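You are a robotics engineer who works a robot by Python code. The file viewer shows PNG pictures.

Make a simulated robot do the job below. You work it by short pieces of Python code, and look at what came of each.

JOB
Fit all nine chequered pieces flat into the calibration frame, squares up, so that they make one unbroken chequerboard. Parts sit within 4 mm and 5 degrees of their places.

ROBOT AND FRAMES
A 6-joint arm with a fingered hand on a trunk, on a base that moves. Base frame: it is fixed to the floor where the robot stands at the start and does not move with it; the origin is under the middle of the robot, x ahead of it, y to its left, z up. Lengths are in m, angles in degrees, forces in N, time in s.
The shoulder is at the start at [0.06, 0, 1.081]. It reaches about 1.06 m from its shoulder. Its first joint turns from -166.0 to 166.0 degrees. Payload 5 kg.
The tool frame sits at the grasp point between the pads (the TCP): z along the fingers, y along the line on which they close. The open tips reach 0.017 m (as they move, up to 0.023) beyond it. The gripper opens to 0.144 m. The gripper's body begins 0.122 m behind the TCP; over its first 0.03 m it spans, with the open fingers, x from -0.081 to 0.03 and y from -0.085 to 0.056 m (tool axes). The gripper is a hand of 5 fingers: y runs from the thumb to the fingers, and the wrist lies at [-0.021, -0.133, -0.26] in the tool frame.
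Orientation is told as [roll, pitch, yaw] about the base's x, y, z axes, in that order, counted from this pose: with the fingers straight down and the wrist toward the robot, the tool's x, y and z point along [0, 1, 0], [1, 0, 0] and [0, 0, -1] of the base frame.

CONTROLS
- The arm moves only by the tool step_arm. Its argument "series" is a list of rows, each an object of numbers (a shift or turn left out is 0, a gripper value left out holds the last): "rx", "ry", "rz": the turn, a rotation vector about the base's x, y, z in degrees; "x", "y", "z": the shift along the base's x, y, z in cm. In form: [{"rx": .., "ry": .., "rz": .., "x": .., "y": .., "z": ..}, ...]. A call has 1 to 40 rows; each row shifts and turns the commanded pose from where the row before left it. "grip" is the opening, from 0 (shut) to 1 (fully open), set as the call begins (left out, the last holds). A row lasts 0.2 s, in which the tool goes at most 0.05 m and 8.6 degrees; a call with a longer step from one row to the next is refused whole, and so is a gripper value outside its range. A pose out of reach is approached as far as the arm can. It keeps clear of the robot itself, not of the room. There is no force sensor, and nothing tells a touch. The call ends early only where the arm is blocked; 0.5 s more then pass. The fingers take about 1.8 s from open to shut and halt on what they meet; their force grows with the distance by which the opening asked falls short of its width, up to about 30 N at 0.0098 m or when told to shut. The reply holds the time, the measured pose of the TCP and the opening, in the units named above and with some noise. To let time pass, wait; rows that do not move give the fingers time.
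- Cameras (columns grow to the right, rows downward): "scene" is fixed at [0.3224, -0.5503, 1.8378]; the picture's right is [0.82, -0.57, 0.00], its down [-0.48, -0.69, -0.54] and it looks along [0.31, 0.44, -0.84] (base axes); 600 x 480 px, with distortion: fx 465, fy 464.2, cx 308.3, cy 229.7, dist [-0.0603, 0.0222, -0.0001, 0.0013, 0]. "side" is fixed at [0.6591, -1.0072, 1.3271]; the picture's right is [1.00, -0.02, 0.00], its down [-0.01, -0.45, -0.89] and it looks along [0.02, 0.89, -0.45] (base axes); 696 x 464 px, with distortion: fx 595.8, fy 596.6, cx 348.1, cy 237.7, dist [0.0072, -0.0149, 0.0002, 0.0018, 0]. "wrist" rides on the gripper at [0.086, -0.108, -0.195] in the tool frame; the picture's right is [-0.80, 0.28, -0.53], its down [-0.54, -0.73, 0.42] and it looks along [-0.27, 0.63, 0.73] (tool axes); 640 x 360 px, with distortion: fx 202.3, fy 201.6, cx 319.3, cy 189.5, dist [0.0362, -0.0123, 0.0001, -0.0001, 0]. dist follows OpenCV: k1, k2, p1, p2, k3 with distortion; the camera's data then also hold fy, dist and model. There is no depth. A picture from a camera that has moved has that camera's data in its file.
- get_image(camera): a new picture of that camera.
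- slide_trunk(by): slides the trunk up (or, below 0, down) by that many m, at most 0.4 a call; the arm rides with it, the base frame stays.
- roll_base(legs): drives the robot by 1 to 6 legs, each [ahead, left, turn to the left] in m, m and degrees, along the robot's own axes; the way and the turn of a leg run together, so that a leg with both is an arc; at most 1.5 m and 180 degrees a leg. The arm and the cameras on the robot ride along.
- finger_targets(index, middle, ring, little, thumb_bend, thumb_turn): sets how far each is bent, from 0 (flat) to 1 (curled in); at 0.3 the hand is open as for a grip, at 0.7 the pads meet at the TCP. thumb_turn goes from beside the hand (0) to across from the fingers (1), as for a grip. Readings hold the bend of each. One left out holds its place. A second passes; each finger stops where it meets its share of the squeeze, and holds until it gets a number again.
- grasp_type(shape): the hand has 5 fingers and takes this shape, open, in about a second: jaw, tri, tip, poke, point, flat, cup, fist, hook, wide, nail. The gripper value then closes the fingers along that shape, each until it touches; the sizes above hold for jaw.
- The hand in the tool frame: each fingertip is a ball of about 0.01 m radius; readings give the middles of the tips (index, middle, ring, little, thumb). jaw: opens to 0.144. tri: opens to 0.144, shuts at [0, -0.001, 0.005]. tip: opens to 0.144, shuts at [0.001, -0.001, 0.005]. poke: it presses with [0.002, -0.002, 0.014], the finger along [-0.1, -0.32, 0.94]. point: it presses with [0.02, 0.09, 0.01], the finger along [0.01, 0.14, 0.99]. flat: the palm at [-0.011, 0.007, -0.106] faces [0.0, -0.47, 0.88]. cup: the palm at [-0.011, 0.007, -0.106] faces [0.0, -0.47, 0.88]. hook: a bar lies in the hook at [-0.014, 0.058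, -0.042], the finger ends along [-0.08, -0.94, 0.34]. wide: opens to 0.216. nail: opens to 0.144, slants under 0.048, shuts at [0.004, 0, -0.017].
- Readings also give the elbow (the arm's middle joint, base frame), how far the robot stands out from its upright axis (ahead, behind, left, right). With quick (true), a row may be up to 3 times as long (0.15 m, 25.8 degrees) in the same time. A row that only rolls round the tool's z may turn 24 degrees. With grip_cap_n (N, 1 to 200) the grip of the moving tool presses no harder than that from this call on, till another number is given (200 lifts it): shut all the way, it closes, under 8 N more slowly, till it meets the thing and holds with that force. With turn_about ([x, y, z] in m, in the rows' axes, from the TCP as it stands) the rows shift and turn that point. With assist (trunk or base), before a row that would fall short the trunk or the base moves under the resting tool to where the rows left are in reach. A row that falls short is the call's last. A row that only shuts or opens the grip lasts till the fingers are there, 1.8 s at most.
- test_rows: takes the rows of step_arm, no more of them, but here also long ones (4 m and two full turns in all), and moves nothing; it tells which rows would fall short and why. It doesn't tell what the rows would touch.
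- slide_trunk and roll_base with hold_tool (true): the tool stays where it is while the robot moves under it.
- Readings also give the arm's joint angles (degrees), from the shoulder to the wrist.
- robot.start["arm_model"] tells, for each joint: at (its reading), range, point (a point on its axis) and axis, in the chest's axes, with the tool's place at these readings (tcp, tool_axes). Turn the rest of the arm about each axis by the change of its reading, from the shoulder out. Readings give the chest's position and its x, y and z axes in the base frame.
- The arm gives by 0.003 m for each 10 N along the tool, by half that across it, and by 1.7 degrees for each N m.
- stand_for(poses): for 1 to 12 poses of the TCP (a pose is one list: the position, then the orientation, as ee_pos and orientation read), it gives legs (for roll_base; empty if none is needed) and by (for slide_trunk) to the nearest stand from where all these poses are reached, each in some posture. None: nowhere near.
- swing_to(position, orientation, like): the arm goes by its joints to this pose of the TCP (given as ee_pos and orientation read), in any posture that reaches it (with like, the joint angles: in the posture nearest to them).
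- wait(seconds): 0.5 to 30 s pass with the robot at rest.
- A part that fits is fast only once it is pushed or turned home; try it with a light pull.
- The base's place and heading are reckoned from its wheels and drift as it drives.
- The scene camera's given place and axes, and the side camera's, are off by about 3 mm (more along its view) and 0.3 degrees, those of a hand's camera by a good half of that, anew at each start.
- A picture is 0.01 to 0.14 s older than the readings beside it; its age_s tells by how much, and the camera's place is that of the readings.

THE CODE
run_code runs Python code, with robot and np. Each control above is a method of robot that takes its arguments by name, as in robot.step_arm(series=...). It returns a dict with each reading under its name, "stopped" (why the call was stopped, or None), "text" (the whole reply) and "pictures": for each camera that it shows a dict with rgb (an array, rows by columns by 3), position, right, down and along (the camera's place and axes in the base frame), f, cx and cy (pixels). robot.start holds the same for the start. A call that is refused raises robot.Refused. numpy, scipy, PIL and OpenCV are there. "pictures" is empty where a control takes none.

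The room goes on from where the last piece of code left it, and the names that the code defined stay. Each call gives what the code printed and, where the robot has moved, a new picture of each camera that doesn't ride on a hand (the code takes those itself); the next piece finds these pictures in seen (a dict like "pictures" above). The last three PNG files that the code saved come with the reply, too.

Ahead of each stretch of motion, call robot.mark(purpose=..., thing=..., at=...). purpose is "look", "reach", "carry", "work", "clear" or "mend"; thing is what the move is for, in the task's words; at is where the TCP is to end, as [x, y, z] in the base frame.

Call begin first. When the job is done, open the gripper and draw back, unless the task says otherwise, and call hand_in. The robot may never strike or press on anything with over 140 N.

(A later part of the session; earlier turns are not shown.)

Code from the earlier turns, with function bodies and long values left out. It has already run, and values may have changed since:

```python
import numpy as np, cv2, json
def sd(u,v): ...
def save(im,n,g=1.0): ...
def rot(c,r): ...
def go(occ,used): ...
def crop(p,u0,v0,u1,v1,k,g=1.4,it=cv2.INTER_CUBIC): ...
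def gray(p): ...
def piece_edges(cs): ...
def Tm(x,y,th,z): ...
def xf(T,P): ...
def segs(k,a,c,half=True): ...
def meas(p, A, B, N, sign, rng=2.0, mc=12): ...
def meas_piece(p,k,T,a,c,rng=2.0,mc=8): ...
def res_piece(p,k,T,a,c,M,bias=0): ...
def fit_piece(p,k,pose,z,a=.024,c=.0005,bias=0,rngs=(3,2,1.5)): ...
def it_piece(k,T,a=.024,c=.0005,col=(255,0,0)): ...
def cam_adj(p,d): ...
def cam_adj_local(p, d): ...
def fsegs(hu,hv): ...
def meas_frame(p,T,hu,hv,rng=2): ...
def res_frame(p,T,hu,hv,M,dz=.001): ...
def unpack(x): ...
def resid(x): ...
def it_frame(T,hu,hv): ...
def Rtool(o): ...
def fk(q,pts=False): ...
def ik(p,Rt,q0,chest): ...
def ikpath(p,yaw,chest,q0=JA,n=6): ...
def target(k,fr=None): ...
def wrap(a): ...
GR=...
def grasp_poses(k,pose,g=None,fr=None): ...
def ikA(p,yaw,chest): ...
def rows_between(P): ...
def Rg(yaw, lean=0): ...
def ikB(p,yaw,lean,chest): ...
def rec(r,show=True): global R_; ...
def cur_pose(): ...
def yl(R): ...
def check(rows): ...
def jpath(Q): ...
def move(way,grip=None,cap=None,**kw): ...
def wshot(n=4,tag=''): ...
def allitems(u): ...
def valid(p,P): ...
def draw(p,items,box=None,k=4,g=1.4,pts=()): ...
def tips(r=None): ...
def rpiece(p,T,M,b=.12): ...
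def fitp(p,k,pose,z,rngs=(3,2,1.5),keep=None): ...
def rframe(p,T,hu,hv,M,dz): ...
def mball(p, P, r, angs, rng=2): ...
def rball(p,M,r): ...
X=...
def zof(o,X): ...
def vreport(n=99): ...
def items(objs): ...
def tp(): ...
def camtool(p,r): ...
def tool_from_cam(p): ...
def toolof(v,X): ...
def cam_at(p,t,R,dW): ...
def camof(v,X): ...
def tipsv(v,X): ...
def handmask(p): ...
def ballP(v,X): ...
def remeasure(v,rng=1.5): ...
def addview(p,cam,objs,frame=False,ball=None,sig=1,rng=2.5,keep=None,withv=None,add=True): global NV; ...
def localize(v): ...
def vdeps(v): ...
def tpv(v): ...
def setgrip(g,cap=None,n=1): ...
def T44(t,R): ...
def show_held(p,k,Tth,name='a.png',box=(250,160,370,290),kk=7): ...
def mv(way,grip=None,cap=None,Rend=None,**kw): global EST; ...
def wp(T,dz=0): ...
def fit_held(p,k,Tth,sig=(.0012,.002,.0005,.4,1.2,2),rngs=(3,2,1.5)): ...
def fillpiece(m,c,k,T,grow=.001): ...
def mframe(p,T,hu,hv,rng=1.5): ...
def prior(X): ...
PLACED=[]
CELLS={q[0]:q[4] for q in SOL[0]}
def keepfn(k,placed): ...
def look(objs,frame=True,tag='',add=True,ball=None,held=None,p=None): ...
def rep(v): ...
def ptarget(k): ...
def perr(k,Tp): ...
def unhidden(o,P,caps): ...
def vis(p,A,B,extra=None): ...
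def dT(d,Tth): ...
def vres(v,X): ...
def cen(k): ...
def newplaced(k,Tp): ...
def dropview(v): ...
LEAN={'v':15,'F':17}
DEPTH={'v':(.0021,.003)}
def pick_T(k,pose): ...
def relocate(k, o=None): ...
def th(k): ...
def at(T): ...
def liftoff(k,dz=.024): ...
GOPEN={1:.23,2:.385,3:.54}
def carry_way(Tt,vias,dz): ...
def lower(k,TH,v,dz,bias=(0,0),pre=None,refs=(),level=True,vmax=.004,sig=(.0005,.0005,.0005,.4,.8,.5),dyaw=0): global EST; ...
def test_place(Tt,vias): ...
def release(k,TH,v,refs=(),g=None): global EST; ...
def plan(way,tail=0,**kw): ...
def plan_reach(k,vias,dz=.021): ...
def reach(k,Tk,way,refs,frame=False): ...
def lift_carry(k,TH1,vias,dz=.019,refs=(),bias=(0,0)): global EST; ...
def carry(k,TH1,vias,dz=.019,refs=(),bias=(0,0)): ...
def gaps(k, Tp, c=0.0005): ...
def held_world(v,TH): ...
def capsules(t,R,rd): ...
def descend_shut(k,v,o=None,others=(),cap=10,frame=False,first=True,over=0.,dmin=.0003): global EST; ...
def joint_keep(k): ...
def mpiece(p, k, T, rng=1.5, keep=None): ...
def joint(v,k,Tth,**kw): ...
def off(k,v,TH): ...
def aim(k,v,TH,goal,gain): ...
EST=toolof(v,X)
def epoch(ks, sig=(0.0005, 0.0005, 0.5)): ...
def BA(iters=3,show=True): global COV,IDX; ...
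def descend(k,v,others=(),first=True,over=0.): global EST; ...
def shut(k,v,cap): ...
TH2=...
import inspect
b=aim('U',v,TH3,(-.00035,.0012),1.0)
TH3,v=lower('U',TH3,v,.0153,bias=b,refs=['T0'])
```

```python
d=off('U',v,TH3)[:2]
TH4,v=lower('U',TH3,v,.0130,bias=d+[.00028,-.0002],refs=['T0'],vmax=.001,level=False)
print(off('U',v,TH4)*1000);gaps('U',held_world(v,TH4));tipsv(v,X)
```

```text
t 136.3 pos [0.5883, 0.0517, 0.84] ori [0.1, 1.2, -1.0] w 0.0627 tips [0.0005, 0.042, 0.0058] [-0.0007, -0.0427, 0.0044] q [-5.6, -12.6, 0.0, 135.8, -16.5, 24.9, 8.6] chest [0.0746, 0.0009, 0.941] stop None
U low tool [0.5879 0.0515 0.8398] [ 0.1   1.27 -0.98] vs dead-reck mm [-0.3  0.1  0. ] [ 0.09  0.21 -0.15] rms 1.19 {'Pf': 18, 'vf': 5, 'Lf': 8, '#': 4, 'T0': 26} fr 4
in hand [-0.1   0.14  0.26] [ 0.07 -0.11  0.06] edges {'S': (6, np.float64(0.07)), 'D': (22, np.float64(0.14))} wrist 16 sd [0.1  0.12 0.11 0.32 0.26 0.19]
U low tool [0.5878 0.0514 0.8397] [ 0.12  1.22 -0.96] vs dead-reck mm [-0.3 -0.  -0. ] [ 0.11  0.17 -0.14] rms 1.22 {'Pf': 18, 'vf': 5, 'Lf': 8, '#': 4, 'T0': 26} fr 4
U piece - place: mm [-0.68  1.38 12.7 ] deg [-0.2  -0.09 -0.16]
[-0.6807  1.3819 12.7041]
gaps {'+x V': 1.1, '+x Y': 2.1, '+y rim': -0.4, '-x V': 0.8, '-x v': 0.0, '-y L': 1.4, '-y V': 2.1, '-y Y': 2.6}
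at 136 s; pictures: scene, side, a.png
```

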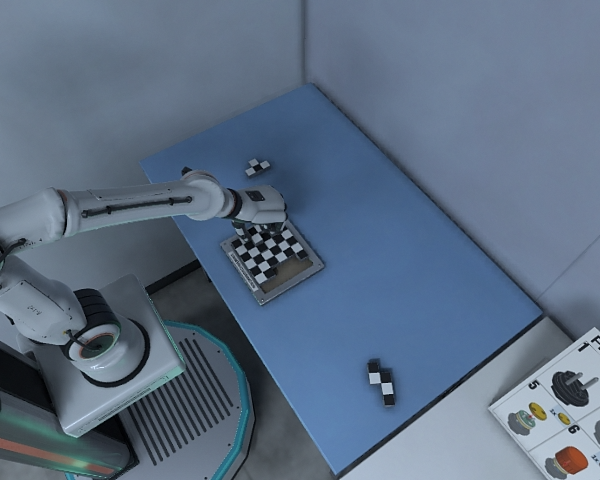

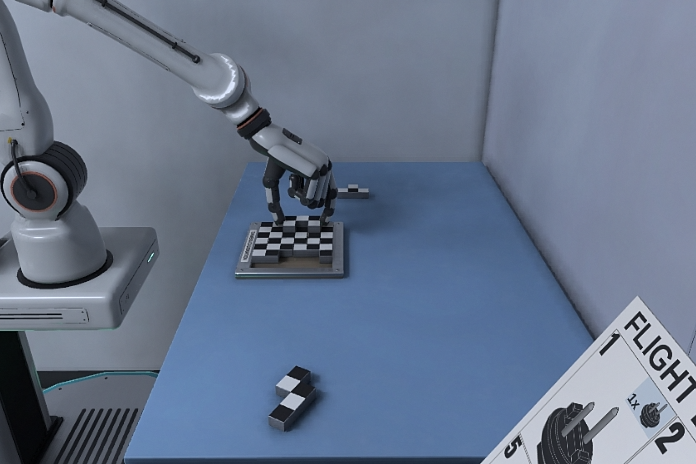

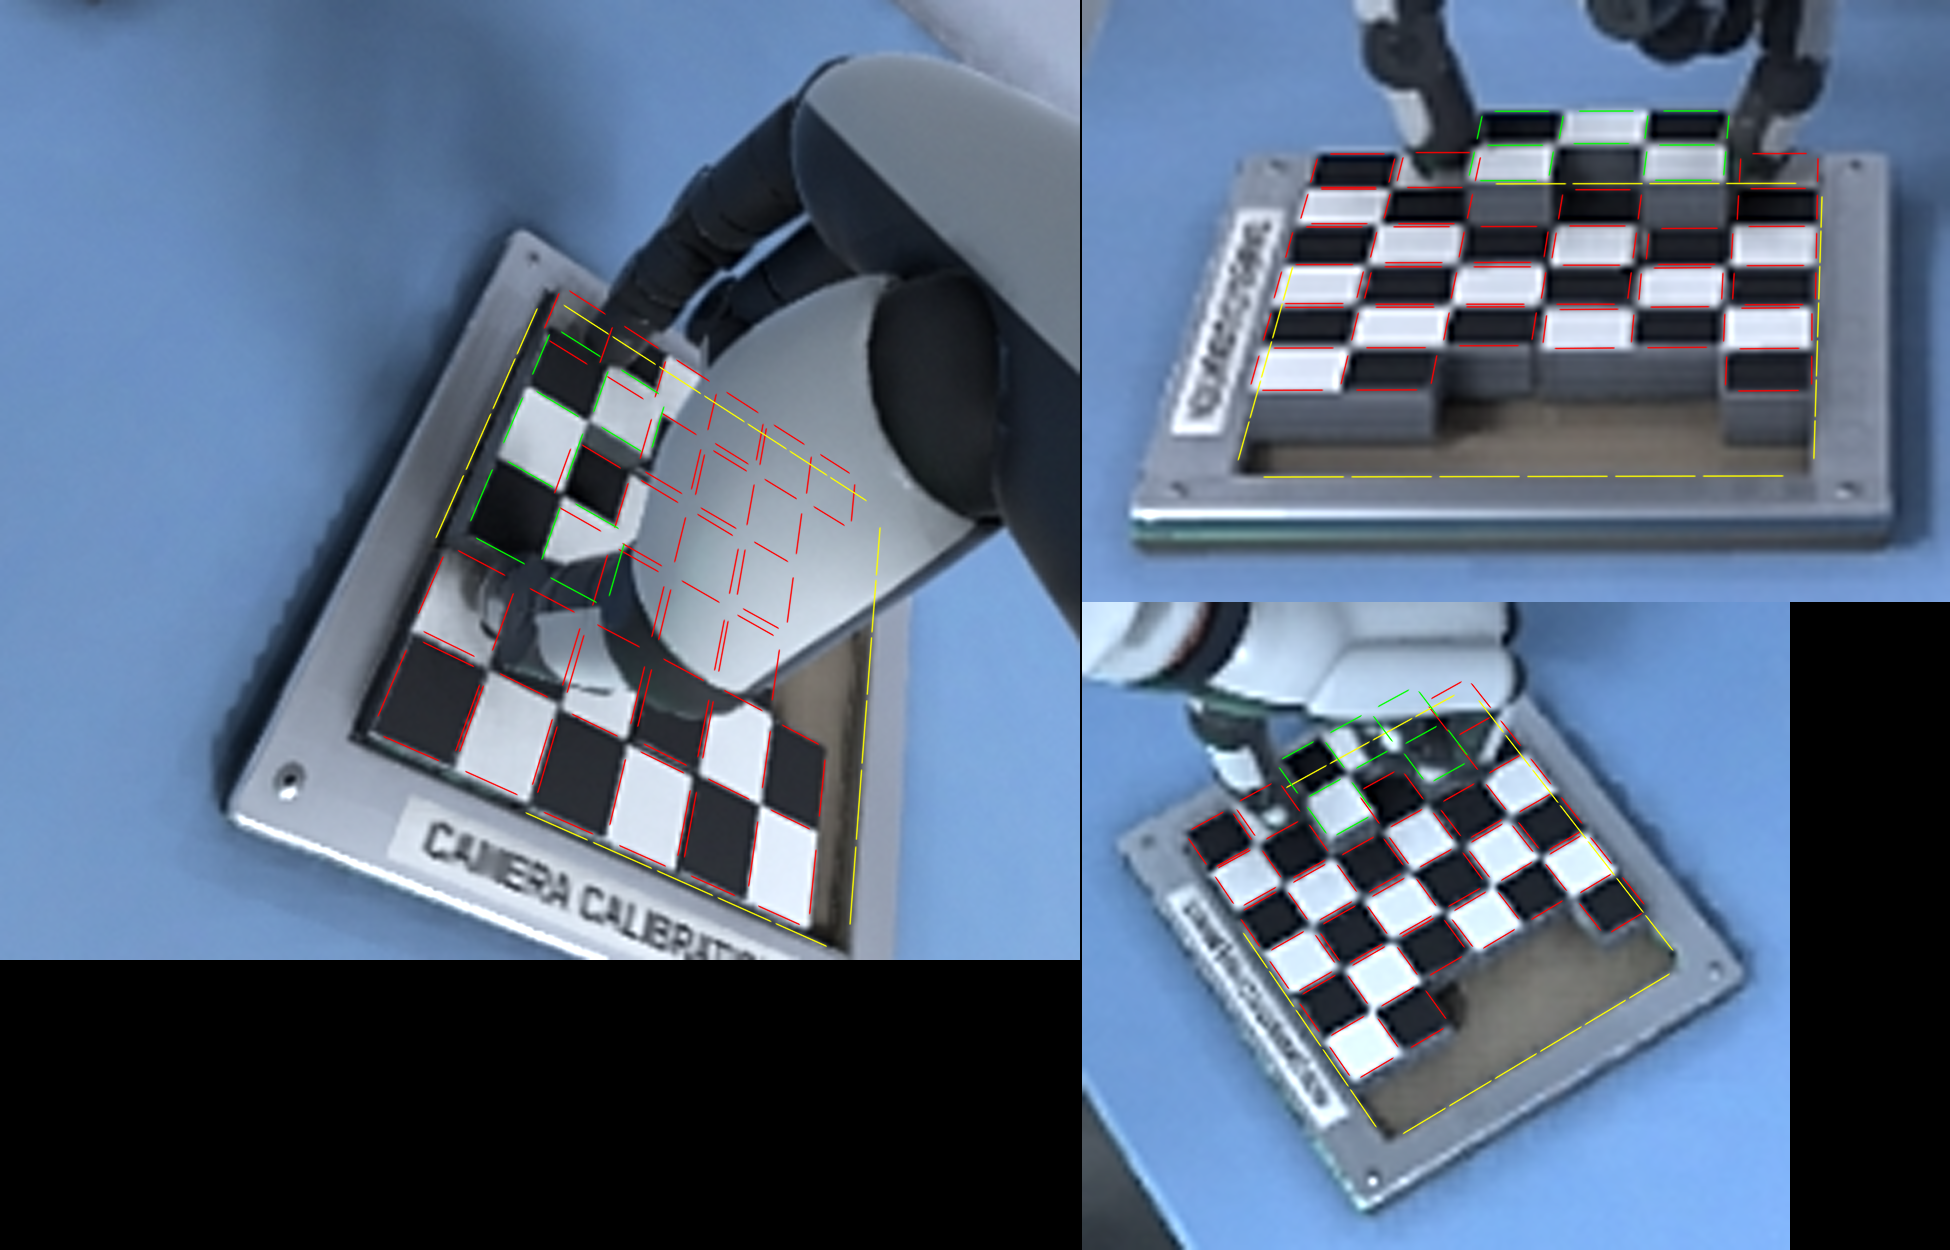

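```python
print(tipsv(v,X))
TH5,v=lower('U',TH4,v,.0123,bias=(-.0002,-.0003),refs=['T0'],vmax=.001,level=False)
print(off('U',v,TH5)*1000);gaps('U',held_world(v,TH5));print(tipsv(v,X))
```

```text
[array([0.6297, 0.0513, 0.833 ]), array([0.5451, 0.0515, 0.8363])]
t 137.5 pos [0.5894, 0.0487, 0.8396] ori [0.1, 1.1, -1.0] w 0.0627 tips [0.0005, 0.042, 0.0058] [-0.0007, -0.0427, 0.0044] q [-5.2, -12.5, 0.0, 135.8, -15.8, 24.6, 7.8] chest [0.0745, 0.0009, 0.9411] stop None
U low tool [0.5885 0.0499 0.8393] [ 0.11  1.12 -0.97] vs dead-reck mm [ 0.2  0.1 -0.1] [-0.01 -0.1  -0.16] rms 1.19 {'Pf': 18, 'vf': 6, 'Lf': 8, '#': 4, 'T0': 26} fr 4
in hand [ 0.12 -0.14 -0.13] [-0.15  0.65 -0.11] edges {'S': (6, np.float64(0.07)), 'D': (22, np.float64(0.13))} wrist 16 sd [0.09 0.11 0.11 0.34 0.27 0.19]
U low tool [0.5885 0.0499 0.8393] [ 0.1   1.11 -0.97] vs dead-reck mm [ 0.2  0.1 -0.1] [-0.01 -0.12 -0.15] rms 1.19 {'Pf': 18, 'vf': 6, 'Lf': 8, '#': 4, 'T0': 26} fr 4
U piece - place: mm [-0.13 -0.06 12.37] deg [ 0.43 -0.36 -0.08]
[-0.13   -0.0598 12.3664]
gaps {'+x V': 0.5, '+x Y': 1.5, '+y rim': 0.9, '-x V': 1.5, '-x v': 0.6, '-y L': 0.2, '-y V': 0.9, '-y Y': 1.4}
[array([0.6304, 0.0497, 0.8327]), array([0.5457, 0.0499, 0.8357])]
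at 138 s; pictures: scene, side, a.png
```

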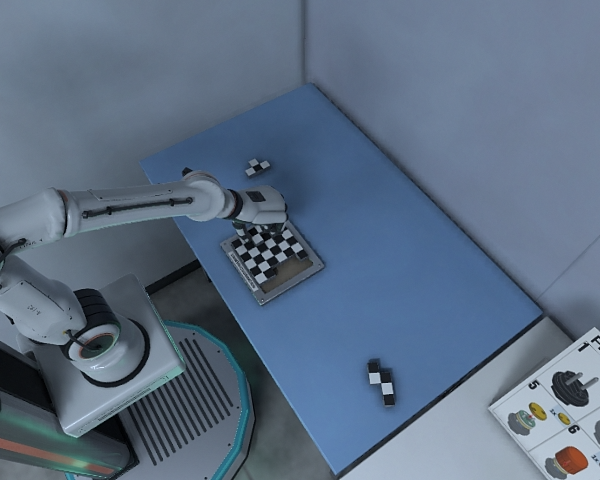

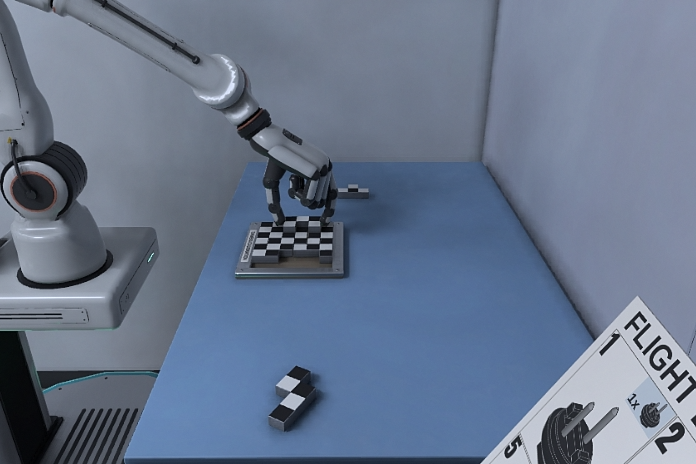

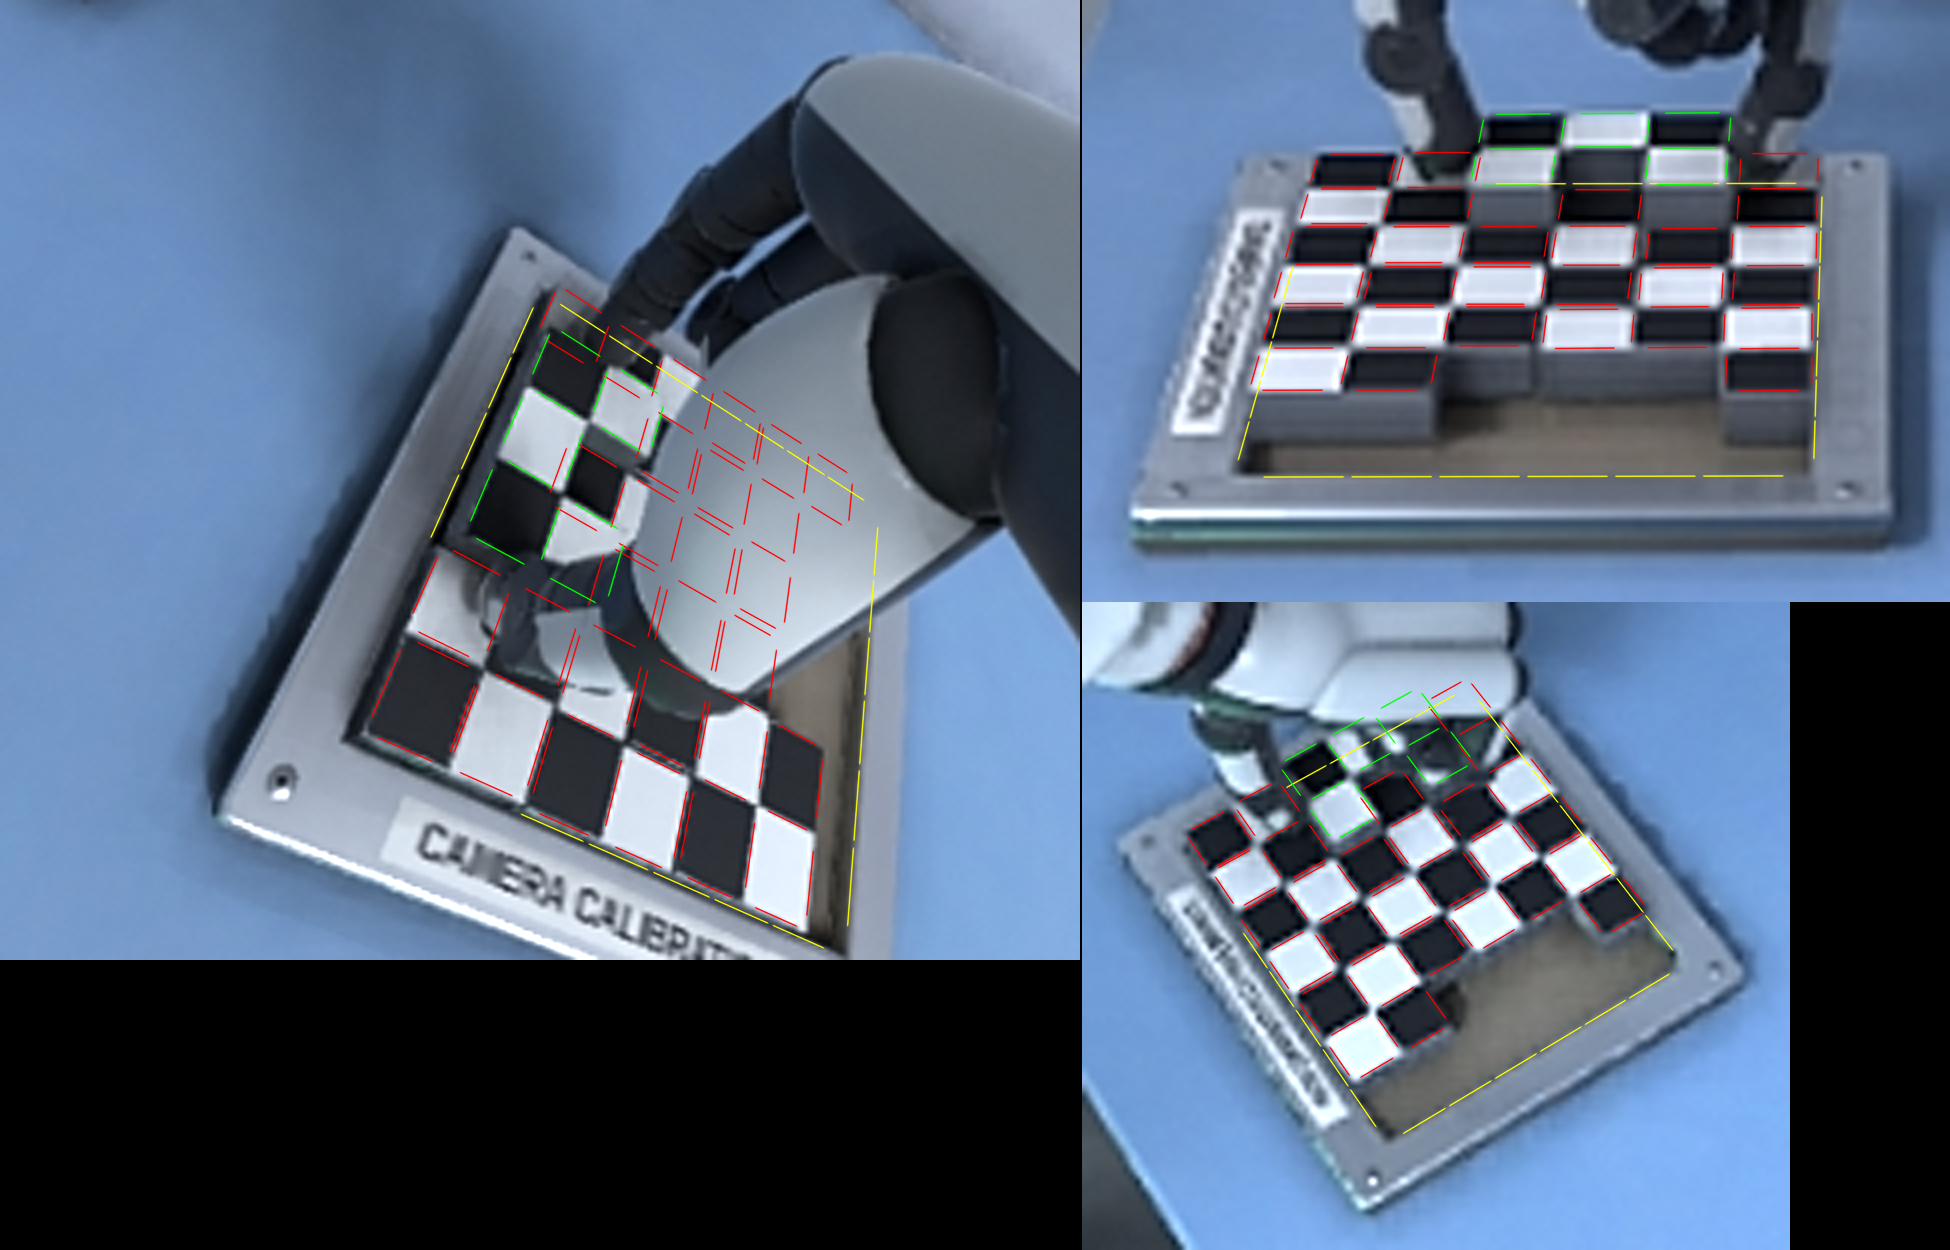

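```python
TH6,v=release('U',TH5,v,refs=['T0'])
print(off('U',v,TH6)*1000);gaps('U',held_world(v,TH6))
```

```text
t 139.0 pos [0.5894, 0.0486, 0.8395] ori [0.1, 1.1, -1.0] w 0.0792 tips [-0.0003, 0.0512, 0.0057] [0.0003, -0.0495, 0.0049] q [-5.2, -12.5, 0.0, 135.8, -15.9, 24.6, 7.9] chest [0.0745, 0.0009, 0.941] stop None
U open tool [0.5888 0.0496 0.8392] [ 0.02  1.04 -0.99] vs dead-reck mm [ 0.2 -0.3 -0.1] [-0.09 -0.07 -0.02] rms 1.08 {'Pf': 18, 'vf': 2, 'Lf': 8, '#': 4, 'T0': 26} fr 4
in hand [-0.28 -0.35  0.15] [-0.16  0.58  0.75] edges {'S': (12, np.float64(0.12)), 'D': (28, np.float64(0.13))} wrist 23 sd [0.09 0.1  0.1  0.31 0.22 0.16]
U open tool [0.5887 0.0495 0.8392] [ 0.04  1.   -0.98] vs dead-reck mm [ 0.2 -0.4 -0.1] [-0.07 -0.1  -0.  ] rms 1.06 {'Pf': 18, 'vf': 2, 'Lf': 8, 'Yf': 2, '#': 4, 'T0': 26} fr 4
U piece - place: mm [-0.34 -0.23 -0.19] deg [ 0.58 -0.21 -0.74]
[-0.3403 -0.2307 -0.1912]
gaps {'+x V': 0.8, '+x Y': 1.5, '+y rim': 0.6, '-x V': 1.0, '-x v': 0.2, '-y L': 0.2, '-y V': 0.7, '-y Y': 0.9}
at 139 s; pictures: scene, side, a.png
```

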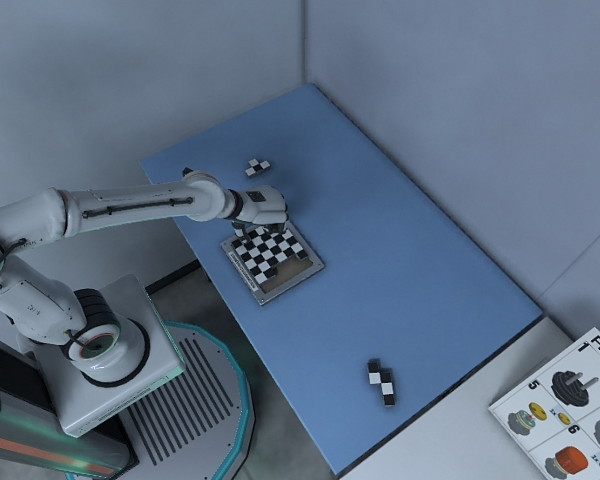

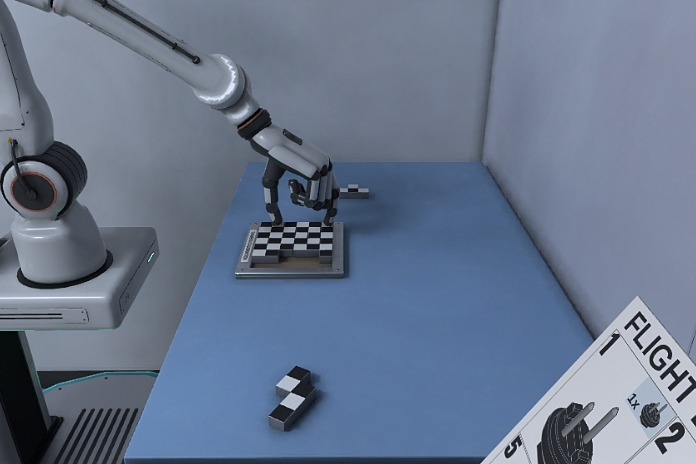

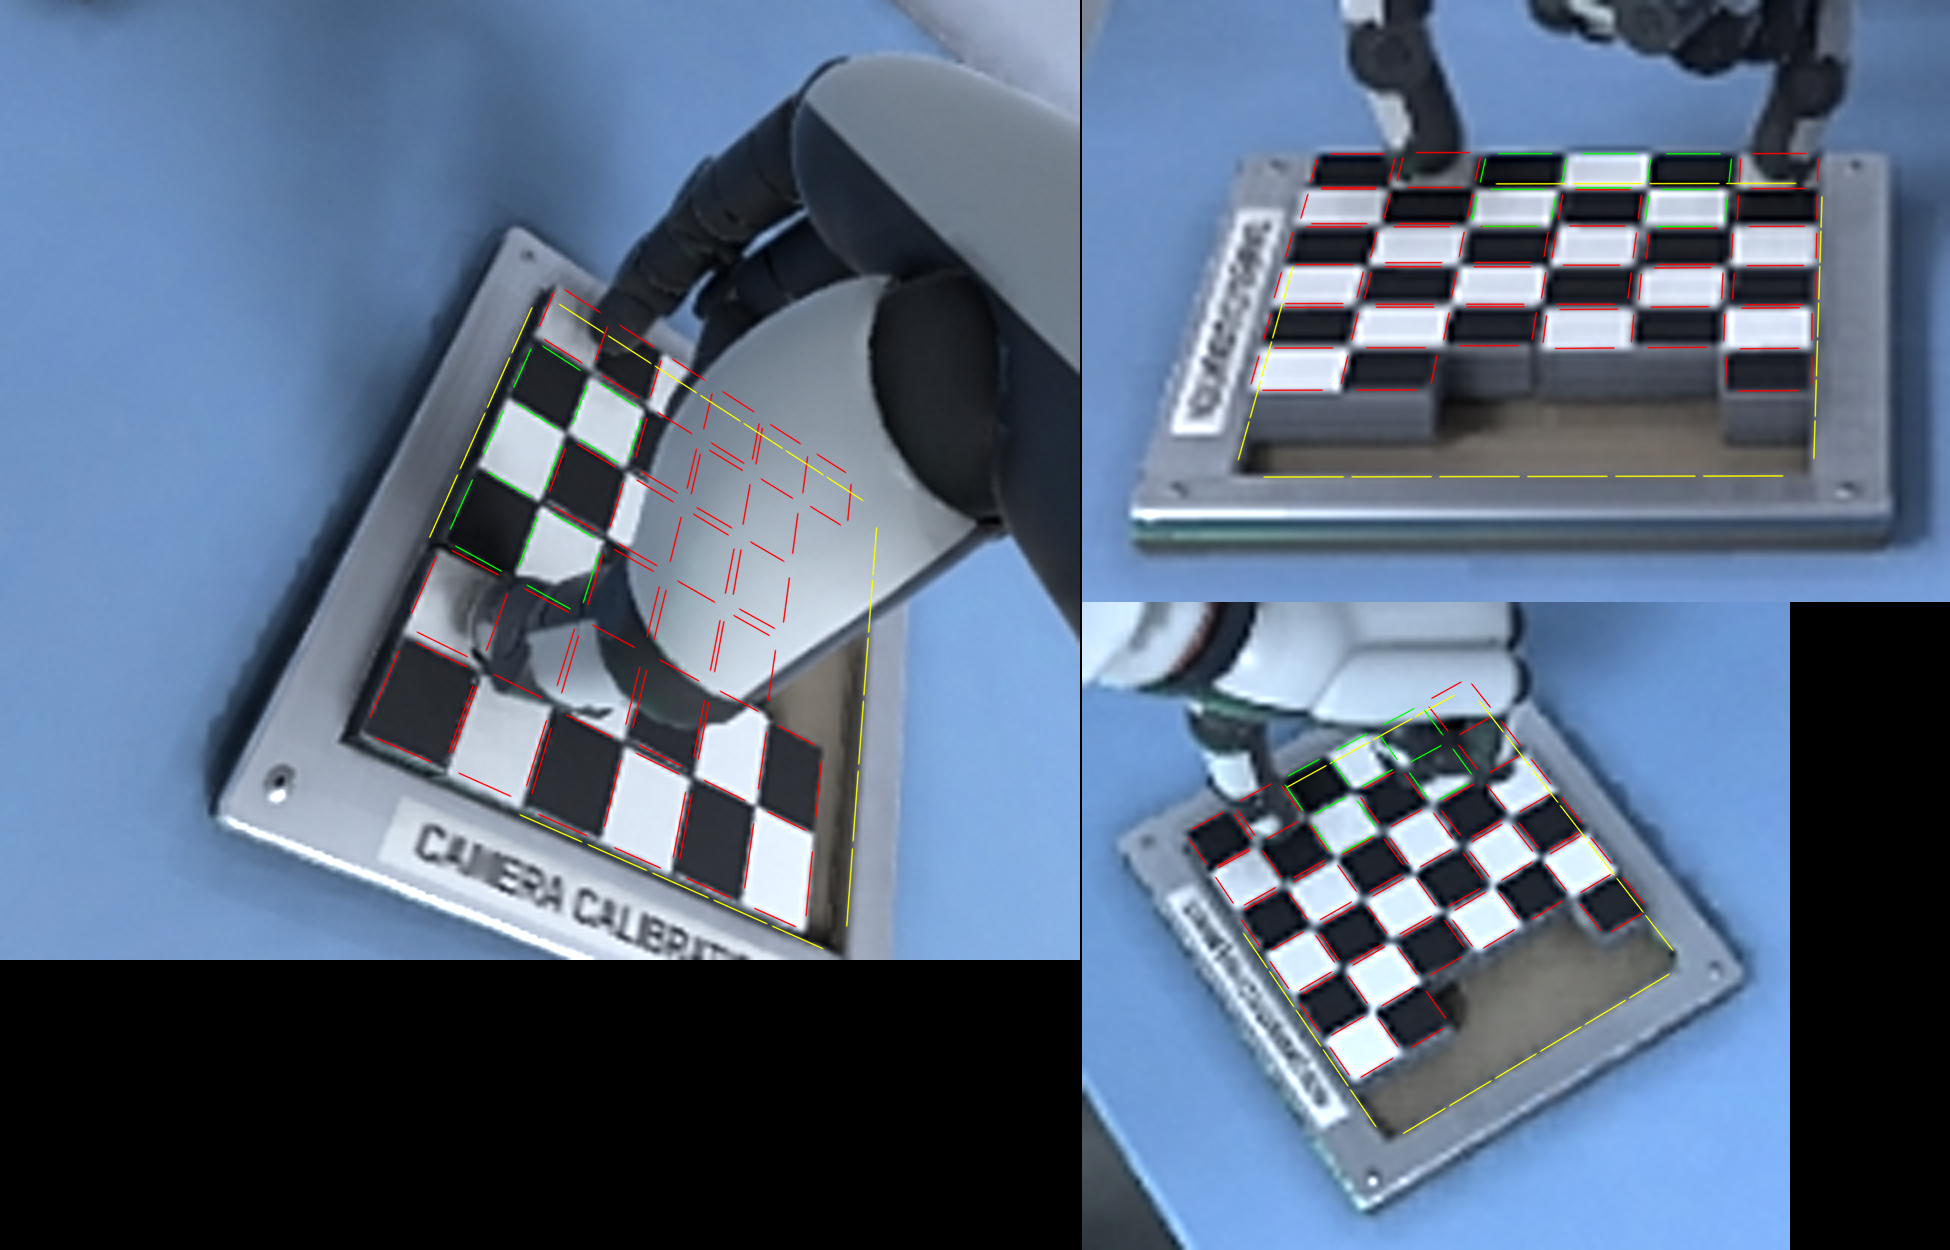

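```python
newplaced('U',T44(*EST)@TH6); PLACED.append('Uf')
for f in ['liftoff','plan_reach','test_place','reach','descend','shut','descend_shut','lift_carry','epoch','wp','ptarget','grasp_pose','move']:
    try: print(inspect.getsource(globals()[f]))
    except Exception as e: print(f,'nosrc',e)
print(GR,DEPTH,LEAN,GOPEN)
```

```text
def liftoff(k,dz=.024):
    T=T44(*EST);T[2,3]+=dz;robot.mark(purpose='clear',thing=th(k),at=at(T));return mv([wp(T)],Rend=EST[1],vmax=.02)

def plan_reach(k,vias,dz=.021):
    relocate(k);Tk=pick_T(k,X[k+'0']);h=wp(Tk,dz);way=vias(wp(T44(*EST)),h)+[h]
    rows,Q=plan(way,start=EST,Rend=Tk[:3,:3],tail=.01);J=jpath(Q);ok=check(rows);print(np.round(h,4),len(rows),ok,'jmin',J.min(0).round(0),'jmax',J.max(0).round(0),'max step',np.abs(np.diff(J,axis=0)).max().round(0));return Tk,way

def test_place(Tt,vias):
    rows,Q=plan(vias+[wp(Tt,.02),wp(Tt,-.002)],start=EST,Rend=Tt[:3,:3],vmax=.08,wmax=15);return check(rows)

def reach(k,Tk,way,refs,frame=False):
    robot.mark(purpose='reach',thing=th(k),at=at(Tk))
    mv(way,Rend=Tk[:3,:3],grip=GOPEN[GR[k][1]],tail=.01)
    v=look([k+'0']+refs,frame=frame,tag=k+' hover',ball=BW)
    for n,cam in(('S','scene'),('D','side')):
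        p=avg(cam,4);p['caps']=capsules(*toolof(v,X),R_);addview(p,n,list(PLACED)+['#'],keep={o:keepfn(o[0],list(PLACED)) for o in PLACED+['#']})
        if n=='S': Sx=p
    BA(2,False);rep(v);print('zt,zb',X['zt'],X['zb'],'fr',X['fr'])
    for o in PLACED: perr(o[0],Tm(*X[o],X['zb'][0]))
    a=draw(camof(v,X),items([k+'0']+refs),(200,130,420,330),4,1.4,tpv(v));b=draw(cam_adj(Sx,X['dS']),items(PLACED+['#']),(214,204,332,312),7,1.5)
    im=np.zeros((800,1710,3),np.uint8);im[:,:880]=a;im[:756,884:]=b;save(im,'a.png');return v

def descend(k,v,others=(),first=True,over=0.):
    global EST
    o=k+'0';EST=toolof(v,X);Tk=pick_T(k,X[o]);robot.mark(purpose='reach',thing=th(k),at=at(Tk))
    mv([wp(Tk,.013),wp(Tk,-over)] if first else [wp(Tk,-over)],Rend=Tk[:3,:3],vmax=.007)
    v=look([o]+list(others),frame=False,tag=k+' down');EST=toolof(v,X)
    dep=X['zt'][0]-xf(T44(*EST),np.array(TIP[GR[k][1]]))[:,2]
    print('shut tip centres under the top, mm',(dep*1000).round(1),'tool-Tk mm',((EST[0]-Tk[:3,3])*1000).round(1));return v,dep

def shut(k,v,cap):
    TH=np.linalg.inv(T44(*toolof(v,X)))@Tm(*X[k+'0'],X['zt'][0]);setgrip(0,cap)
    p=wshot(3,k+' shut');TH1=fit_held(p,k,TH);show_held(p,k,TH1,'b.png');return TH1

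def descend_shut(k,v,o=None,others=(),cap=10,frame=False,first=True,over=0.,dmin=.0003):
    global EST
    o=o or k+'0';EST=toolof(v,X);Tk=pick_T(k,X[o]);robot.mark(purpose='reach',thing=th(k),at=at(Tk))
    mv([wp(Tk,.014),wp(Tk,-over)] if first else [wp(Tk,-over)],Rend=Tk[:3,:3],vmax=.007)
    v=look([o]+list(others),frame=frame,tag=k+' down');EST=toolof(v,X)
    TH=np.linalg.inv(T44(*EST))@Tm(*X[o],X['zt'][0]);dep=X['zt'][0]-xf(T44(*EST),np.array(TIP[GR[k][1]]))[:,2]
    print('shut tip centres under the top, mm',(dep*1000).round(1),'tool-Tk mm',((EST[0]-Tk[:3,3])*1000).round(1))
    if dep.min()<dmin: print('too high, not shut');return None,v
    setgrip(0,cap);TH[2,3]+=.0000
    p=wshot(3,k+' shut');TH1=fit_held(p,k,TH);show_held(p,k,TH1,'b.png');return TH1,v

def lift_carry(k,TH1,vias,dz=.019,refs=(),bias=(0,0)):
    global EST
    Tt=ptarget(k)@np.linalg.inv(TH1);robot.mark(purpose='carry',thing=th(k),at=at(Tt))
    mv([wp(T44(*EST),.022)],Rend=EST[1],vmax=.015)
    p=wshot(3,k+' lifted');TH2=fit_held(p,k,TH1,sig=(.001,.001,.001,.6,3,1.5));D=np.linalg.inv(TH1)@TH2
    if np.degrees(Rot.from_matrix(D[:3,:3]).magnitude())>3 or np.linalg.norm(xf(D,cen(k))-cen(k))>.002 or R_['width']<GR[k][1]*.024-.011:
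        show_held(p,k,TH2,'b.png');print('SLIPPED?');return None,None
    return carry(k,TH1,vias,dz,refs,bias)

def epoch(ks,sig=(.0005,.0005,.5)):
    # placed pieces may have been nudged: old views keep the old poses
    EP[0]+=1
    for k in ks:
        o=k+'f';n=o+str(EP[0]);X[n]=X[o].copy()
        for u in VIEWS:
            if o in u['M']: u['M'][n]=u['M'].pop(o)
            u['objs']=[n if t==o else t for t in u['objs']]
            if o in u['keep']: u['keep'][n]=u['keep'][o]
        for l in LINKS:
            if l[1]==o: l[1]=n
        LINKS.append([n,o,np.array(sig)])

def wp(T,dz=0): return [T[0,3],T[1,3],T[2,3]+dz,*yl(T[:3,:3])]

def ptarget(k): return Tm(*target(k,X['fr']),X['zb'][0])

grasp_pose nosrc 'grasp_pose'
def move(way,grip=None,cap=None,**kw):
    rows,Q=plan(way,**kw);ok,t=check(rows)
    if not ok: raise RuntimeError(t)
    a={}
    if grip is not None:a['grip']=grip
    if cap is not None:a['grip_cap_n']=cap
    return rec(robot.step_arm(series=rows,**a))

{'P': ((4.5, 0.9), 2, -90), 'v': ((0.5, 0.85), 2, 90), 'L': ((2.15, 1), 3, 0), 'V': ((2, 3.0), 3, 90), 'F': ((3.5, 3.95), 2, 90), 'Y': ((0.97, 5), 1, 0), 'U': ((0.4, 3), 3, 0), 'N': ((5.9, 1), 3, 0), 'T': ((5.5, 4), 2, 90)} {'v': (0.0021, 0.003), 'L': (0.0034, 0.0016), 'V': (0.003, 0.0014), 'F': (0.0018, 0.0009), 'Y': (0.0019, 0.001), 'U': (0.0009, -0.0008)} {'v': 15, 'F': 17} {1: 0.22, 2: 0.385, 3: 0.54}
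at 139 s; pictures: none, as the robot has not moved
```

```python
GR['N']=((5.97,1),3,0);DEPTH['N']=(.003,.001)
def viasN(e,h):
    e=np.array(e);h=np.array(h);a=e.copy();a[2]+=.025
    m=e+(h-e)*.2;m[2]=.895;n=e+(h-e)*.9;n[2]=.885
    return [list(a),list(m),list(n)]
Tk,way=plan_reach('N',viasN)
Tt=ptarget('N')@np.linalg.inv(np.linalg.inv(Tk)@Tm(*X['N0'],X['zt'][0]))
print(np.round(wp(Tt),4))
print(test_place(Tt,[way[0],way[2],wp(Tk),wp(Tk,.06),wp(Tt,.05)]))
```

```text
N scene check [-0.3389 -0.0021  0.3337] 31 0.12
[ 0.5998 -0.4389  0.8409 59.2811 -0.    ] 17 (True, 'every row is in reach') jmin [  -5.  -16.   52.  -16.   26. -154.    0.] jmax [ 54.  49. 135.  26. 117.   7.   0.] max step 27.0
[ 0.539  -0.0835  0.8249 -0.5635 -0.    ]
(True, 'every row is in reach')
at 139 s; pictures: scene, side
```

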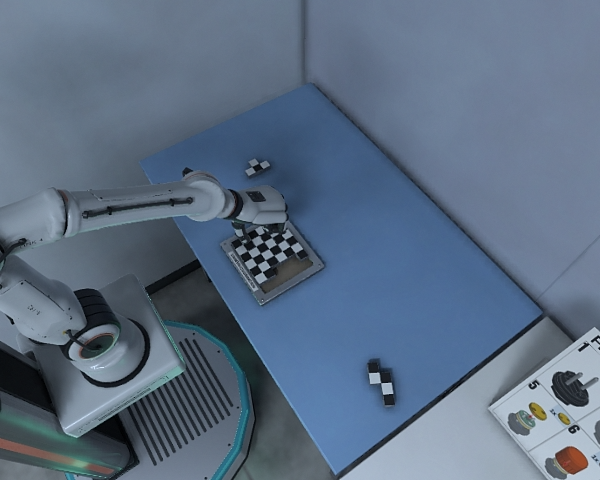

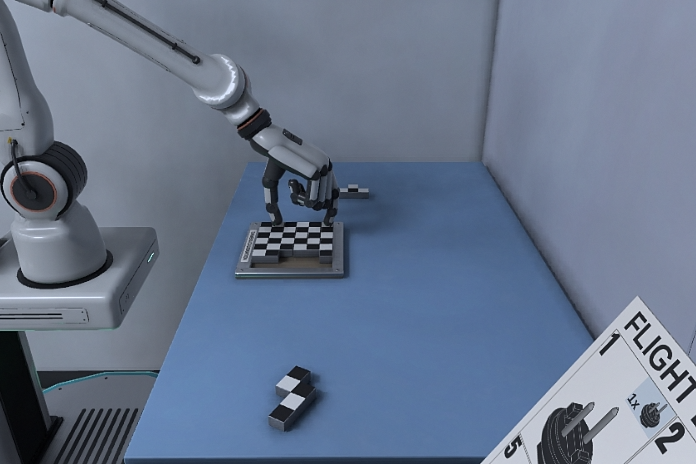

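```python
liftoff('U',.02)
def viasN(e,h):
    e=np.array(e);h=np.array(h)
    m=e+(h-e)*.2;m[2]=.89;n=e+(h-e)*.9;n[2]=.88
    return [list(m),list(n)]
Tk,way=plan_reach('N',viasN)
epoch('VLvY')
v=reach('N',Tk,way,[])
```

```text
t 140.0 pos [0.5875, 0.05, 0.8595] ori [0.1, 1.2, -1.0] w 0.0752 tips [-0.0003, 0.047, 0.0061] [0.0003, -0.0495, 0.0049] q [-5.3, -14.3, 0.0, 134.3, -15.9, 28.4, 5.9] chest [0.0745, 0.0009, 0.941] stop None
N scene check [-0.3252 -0.0064  0.3144] 31 0.12
[ 0.5998 -0.4389  0.8409 59.2811 -0.    ] 17 (True, 'every row is in reach') jmin [  -2.  -15.   52.   -9.   27. -154.    0.] jmax [ 54.  49. 135.  26. 117.  -4.   0.] max step 23.0
t 144.4 pos [0.5997, -0.4392, 0.8405] ori [0.0, 0.0, 59.2] w 0.0772 tips [-0.0001, 0.0488, 0.0054] [0.0003, -0.0503, 0.0046] q [53.6, 48.0, 0.0, 53.8, -4.3, 114.8, -153.3] chest [0.075, -0.0019, 0.9403] stop None
N hover tool [ 0.5998 -0.4381  0.8409] [ 0.01  0.03 59.19] vs dead-reck mm [ 0.   0.8 -0. ] [ 0.03 -0.01 -0.1 ] rms 0.6 {'N0': 28} fr 0
N hover tool [ 0.5998 -0.438   0.8409] [ 0.01  0.03 59.19] vs dead-reck mm [ 0.   0.9 -0. ] [ 0.03 -0.01 -0.09] rms 0.6 {'N0': 28} fr 0
zt,zb [0.8169] [0.8219] fr [  0.5758  -0.0124 -90.5587   0.8115]
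P piece - place: mm [-0.5   0.75  0.  ] deg [0.   0.   0.02]
v piece - place: mm [-0.62  0.58  0.  ] deg [ 0.    0.   -0.31]
L piece - place: mm [-0.35  0.53  0.  ] deg [ 0.    0.   -0.45]
V piece - place: mm [-0.56  0.05  0.  ] deg [ 0.    0.   -0.13]
F piece - place: mm [ 0.39 -0.39  0.  ] deg [0.   0.   0.87]
Y piece - place: mm [ 0.7  -0.44  0.  ] deg [0.   0.   0.46]
U piece - place: mm [-0.21 -0.28  0.  ] deg [ 0.    0.   -0.58]
at 144 s; pictures: scene, side, a.png
```

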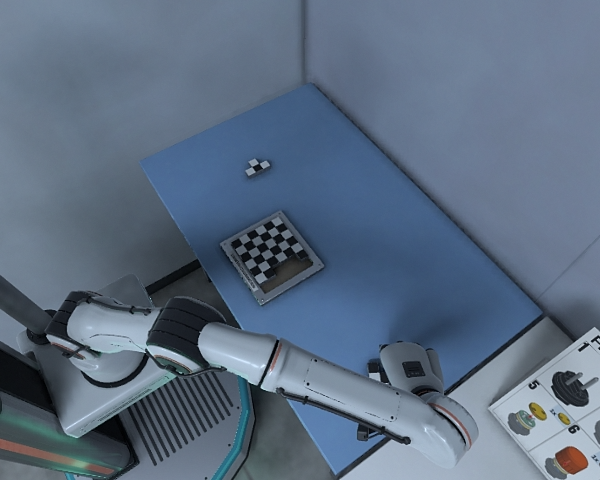

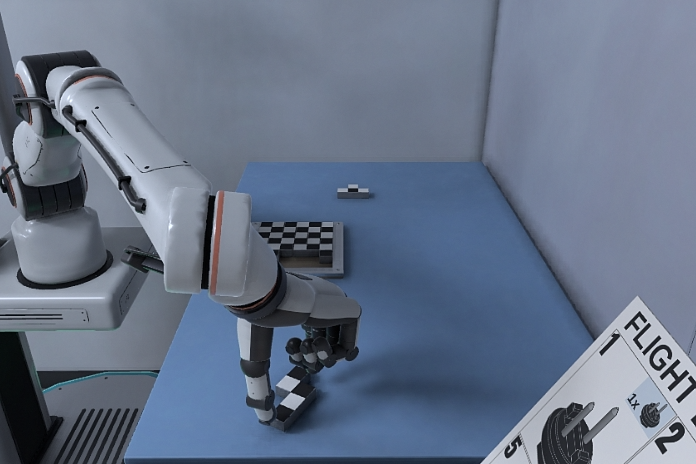

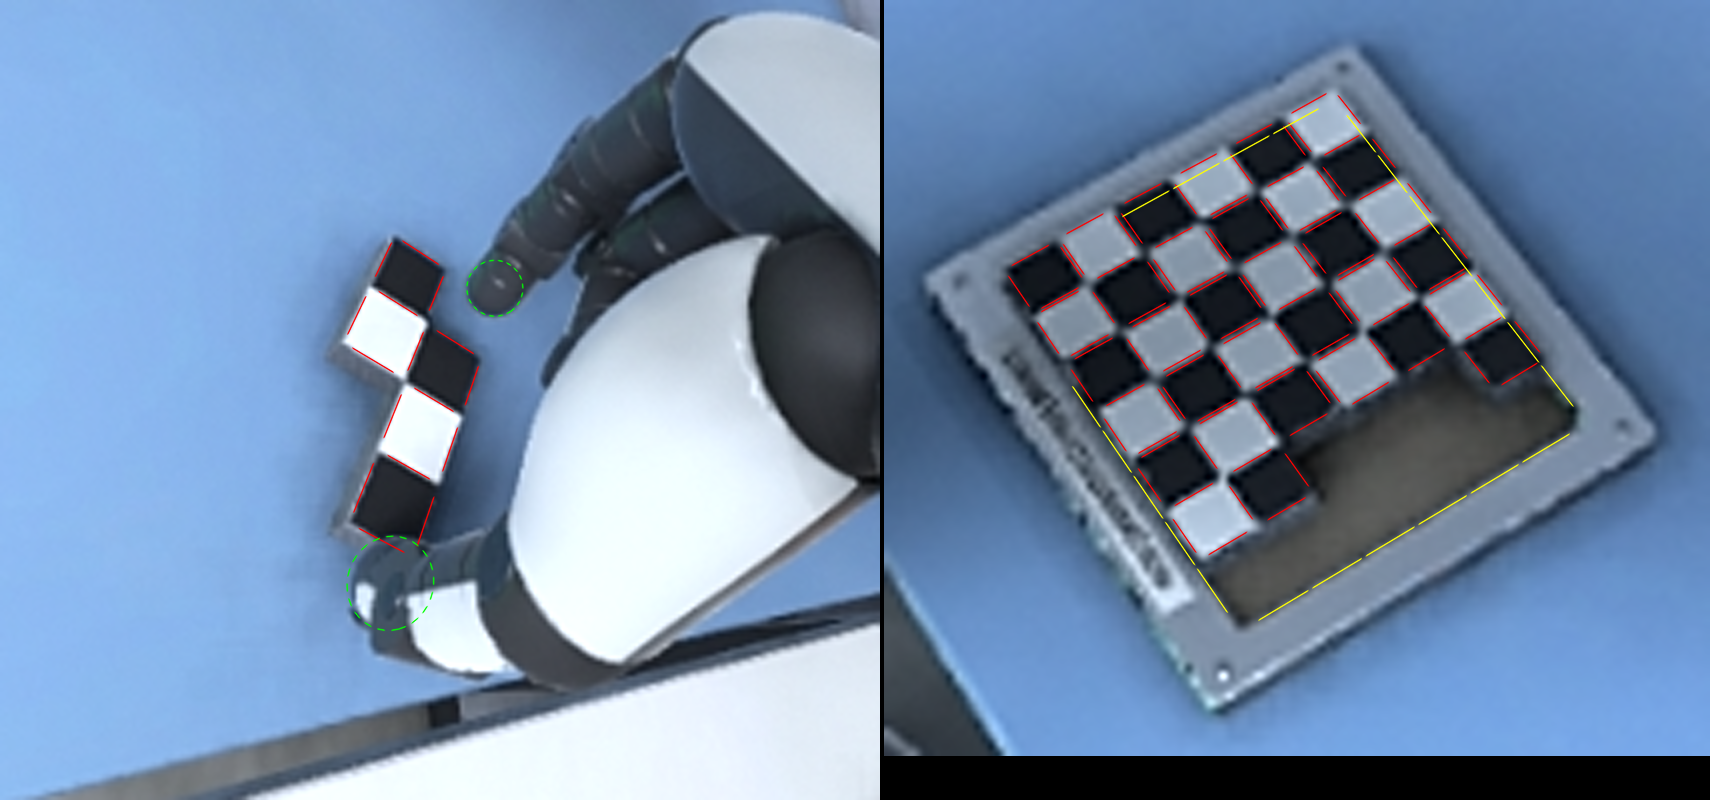

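```python
v,dep=descend('N',v)
Tl=np.linalg.inv(Tm(*X['N0'],X['zt'][0]));print([ (xf(Tl,t)*1000).round(1) for t in tipsv(v,X)], CELLS['N'])
if dep.min()>.0002 and dep.max()<.0042:
    TH1=shut('N',v,10)
```

```text
t 145.7 pos [0.5992, -0.4375, 0.8199] ori [0.1, -0.1, 59.2] w 0.0772 tips [-0.0001, 0.0488, 0.0054] [0.0003, -0.0503, 0.0046] q [53.6, 48.8, 0.0, 55.5, -2.9, 112.0, -153.2] chest [0.0751, -0.002, 0.9403] stop None
N down tool [ 0.5994 -0.4384  0.8195] [ 0.09 -0.07 59.11] vs dead-reck mm [-0.4  0.4 -0.4] [ 0.16  0.   -0.17] rms 0.59 {'N0': 25} fr 0
shut tip centres under the top, mm [3.3 1.5] tool-Tk mm [-0.4  0.4 -0.4]
[array([-0.9, 23.1, -2.7]), array([98.2, 22.4, -2. ])] frozenset({(6, 2), (6, 1), (6, 0), (5, 3), (5, 2)})
t 147.0 pos [0.5992, -0.4376, 0.8201] ori [0.0, -0.1, 59.2] w 0.0655 tips [-0.0006, 0.0435, 0.004] [-0.0003, -0.044, 0.0036] q [53.6, 48.8, 0.0, 55.5, -2.9, 111.9, -153.2] chest [0.0751, -0.002, 0.9403] stop None
held N shift mm [-0.06 -0.39  0.07] turn [ 0.03 -0.01 -0.21] +- [0.17 0.25 0.39] [0.27 0.42 0.19] n 24 rms 0.94
at 147 s; pictures: scene, side, b.png
```

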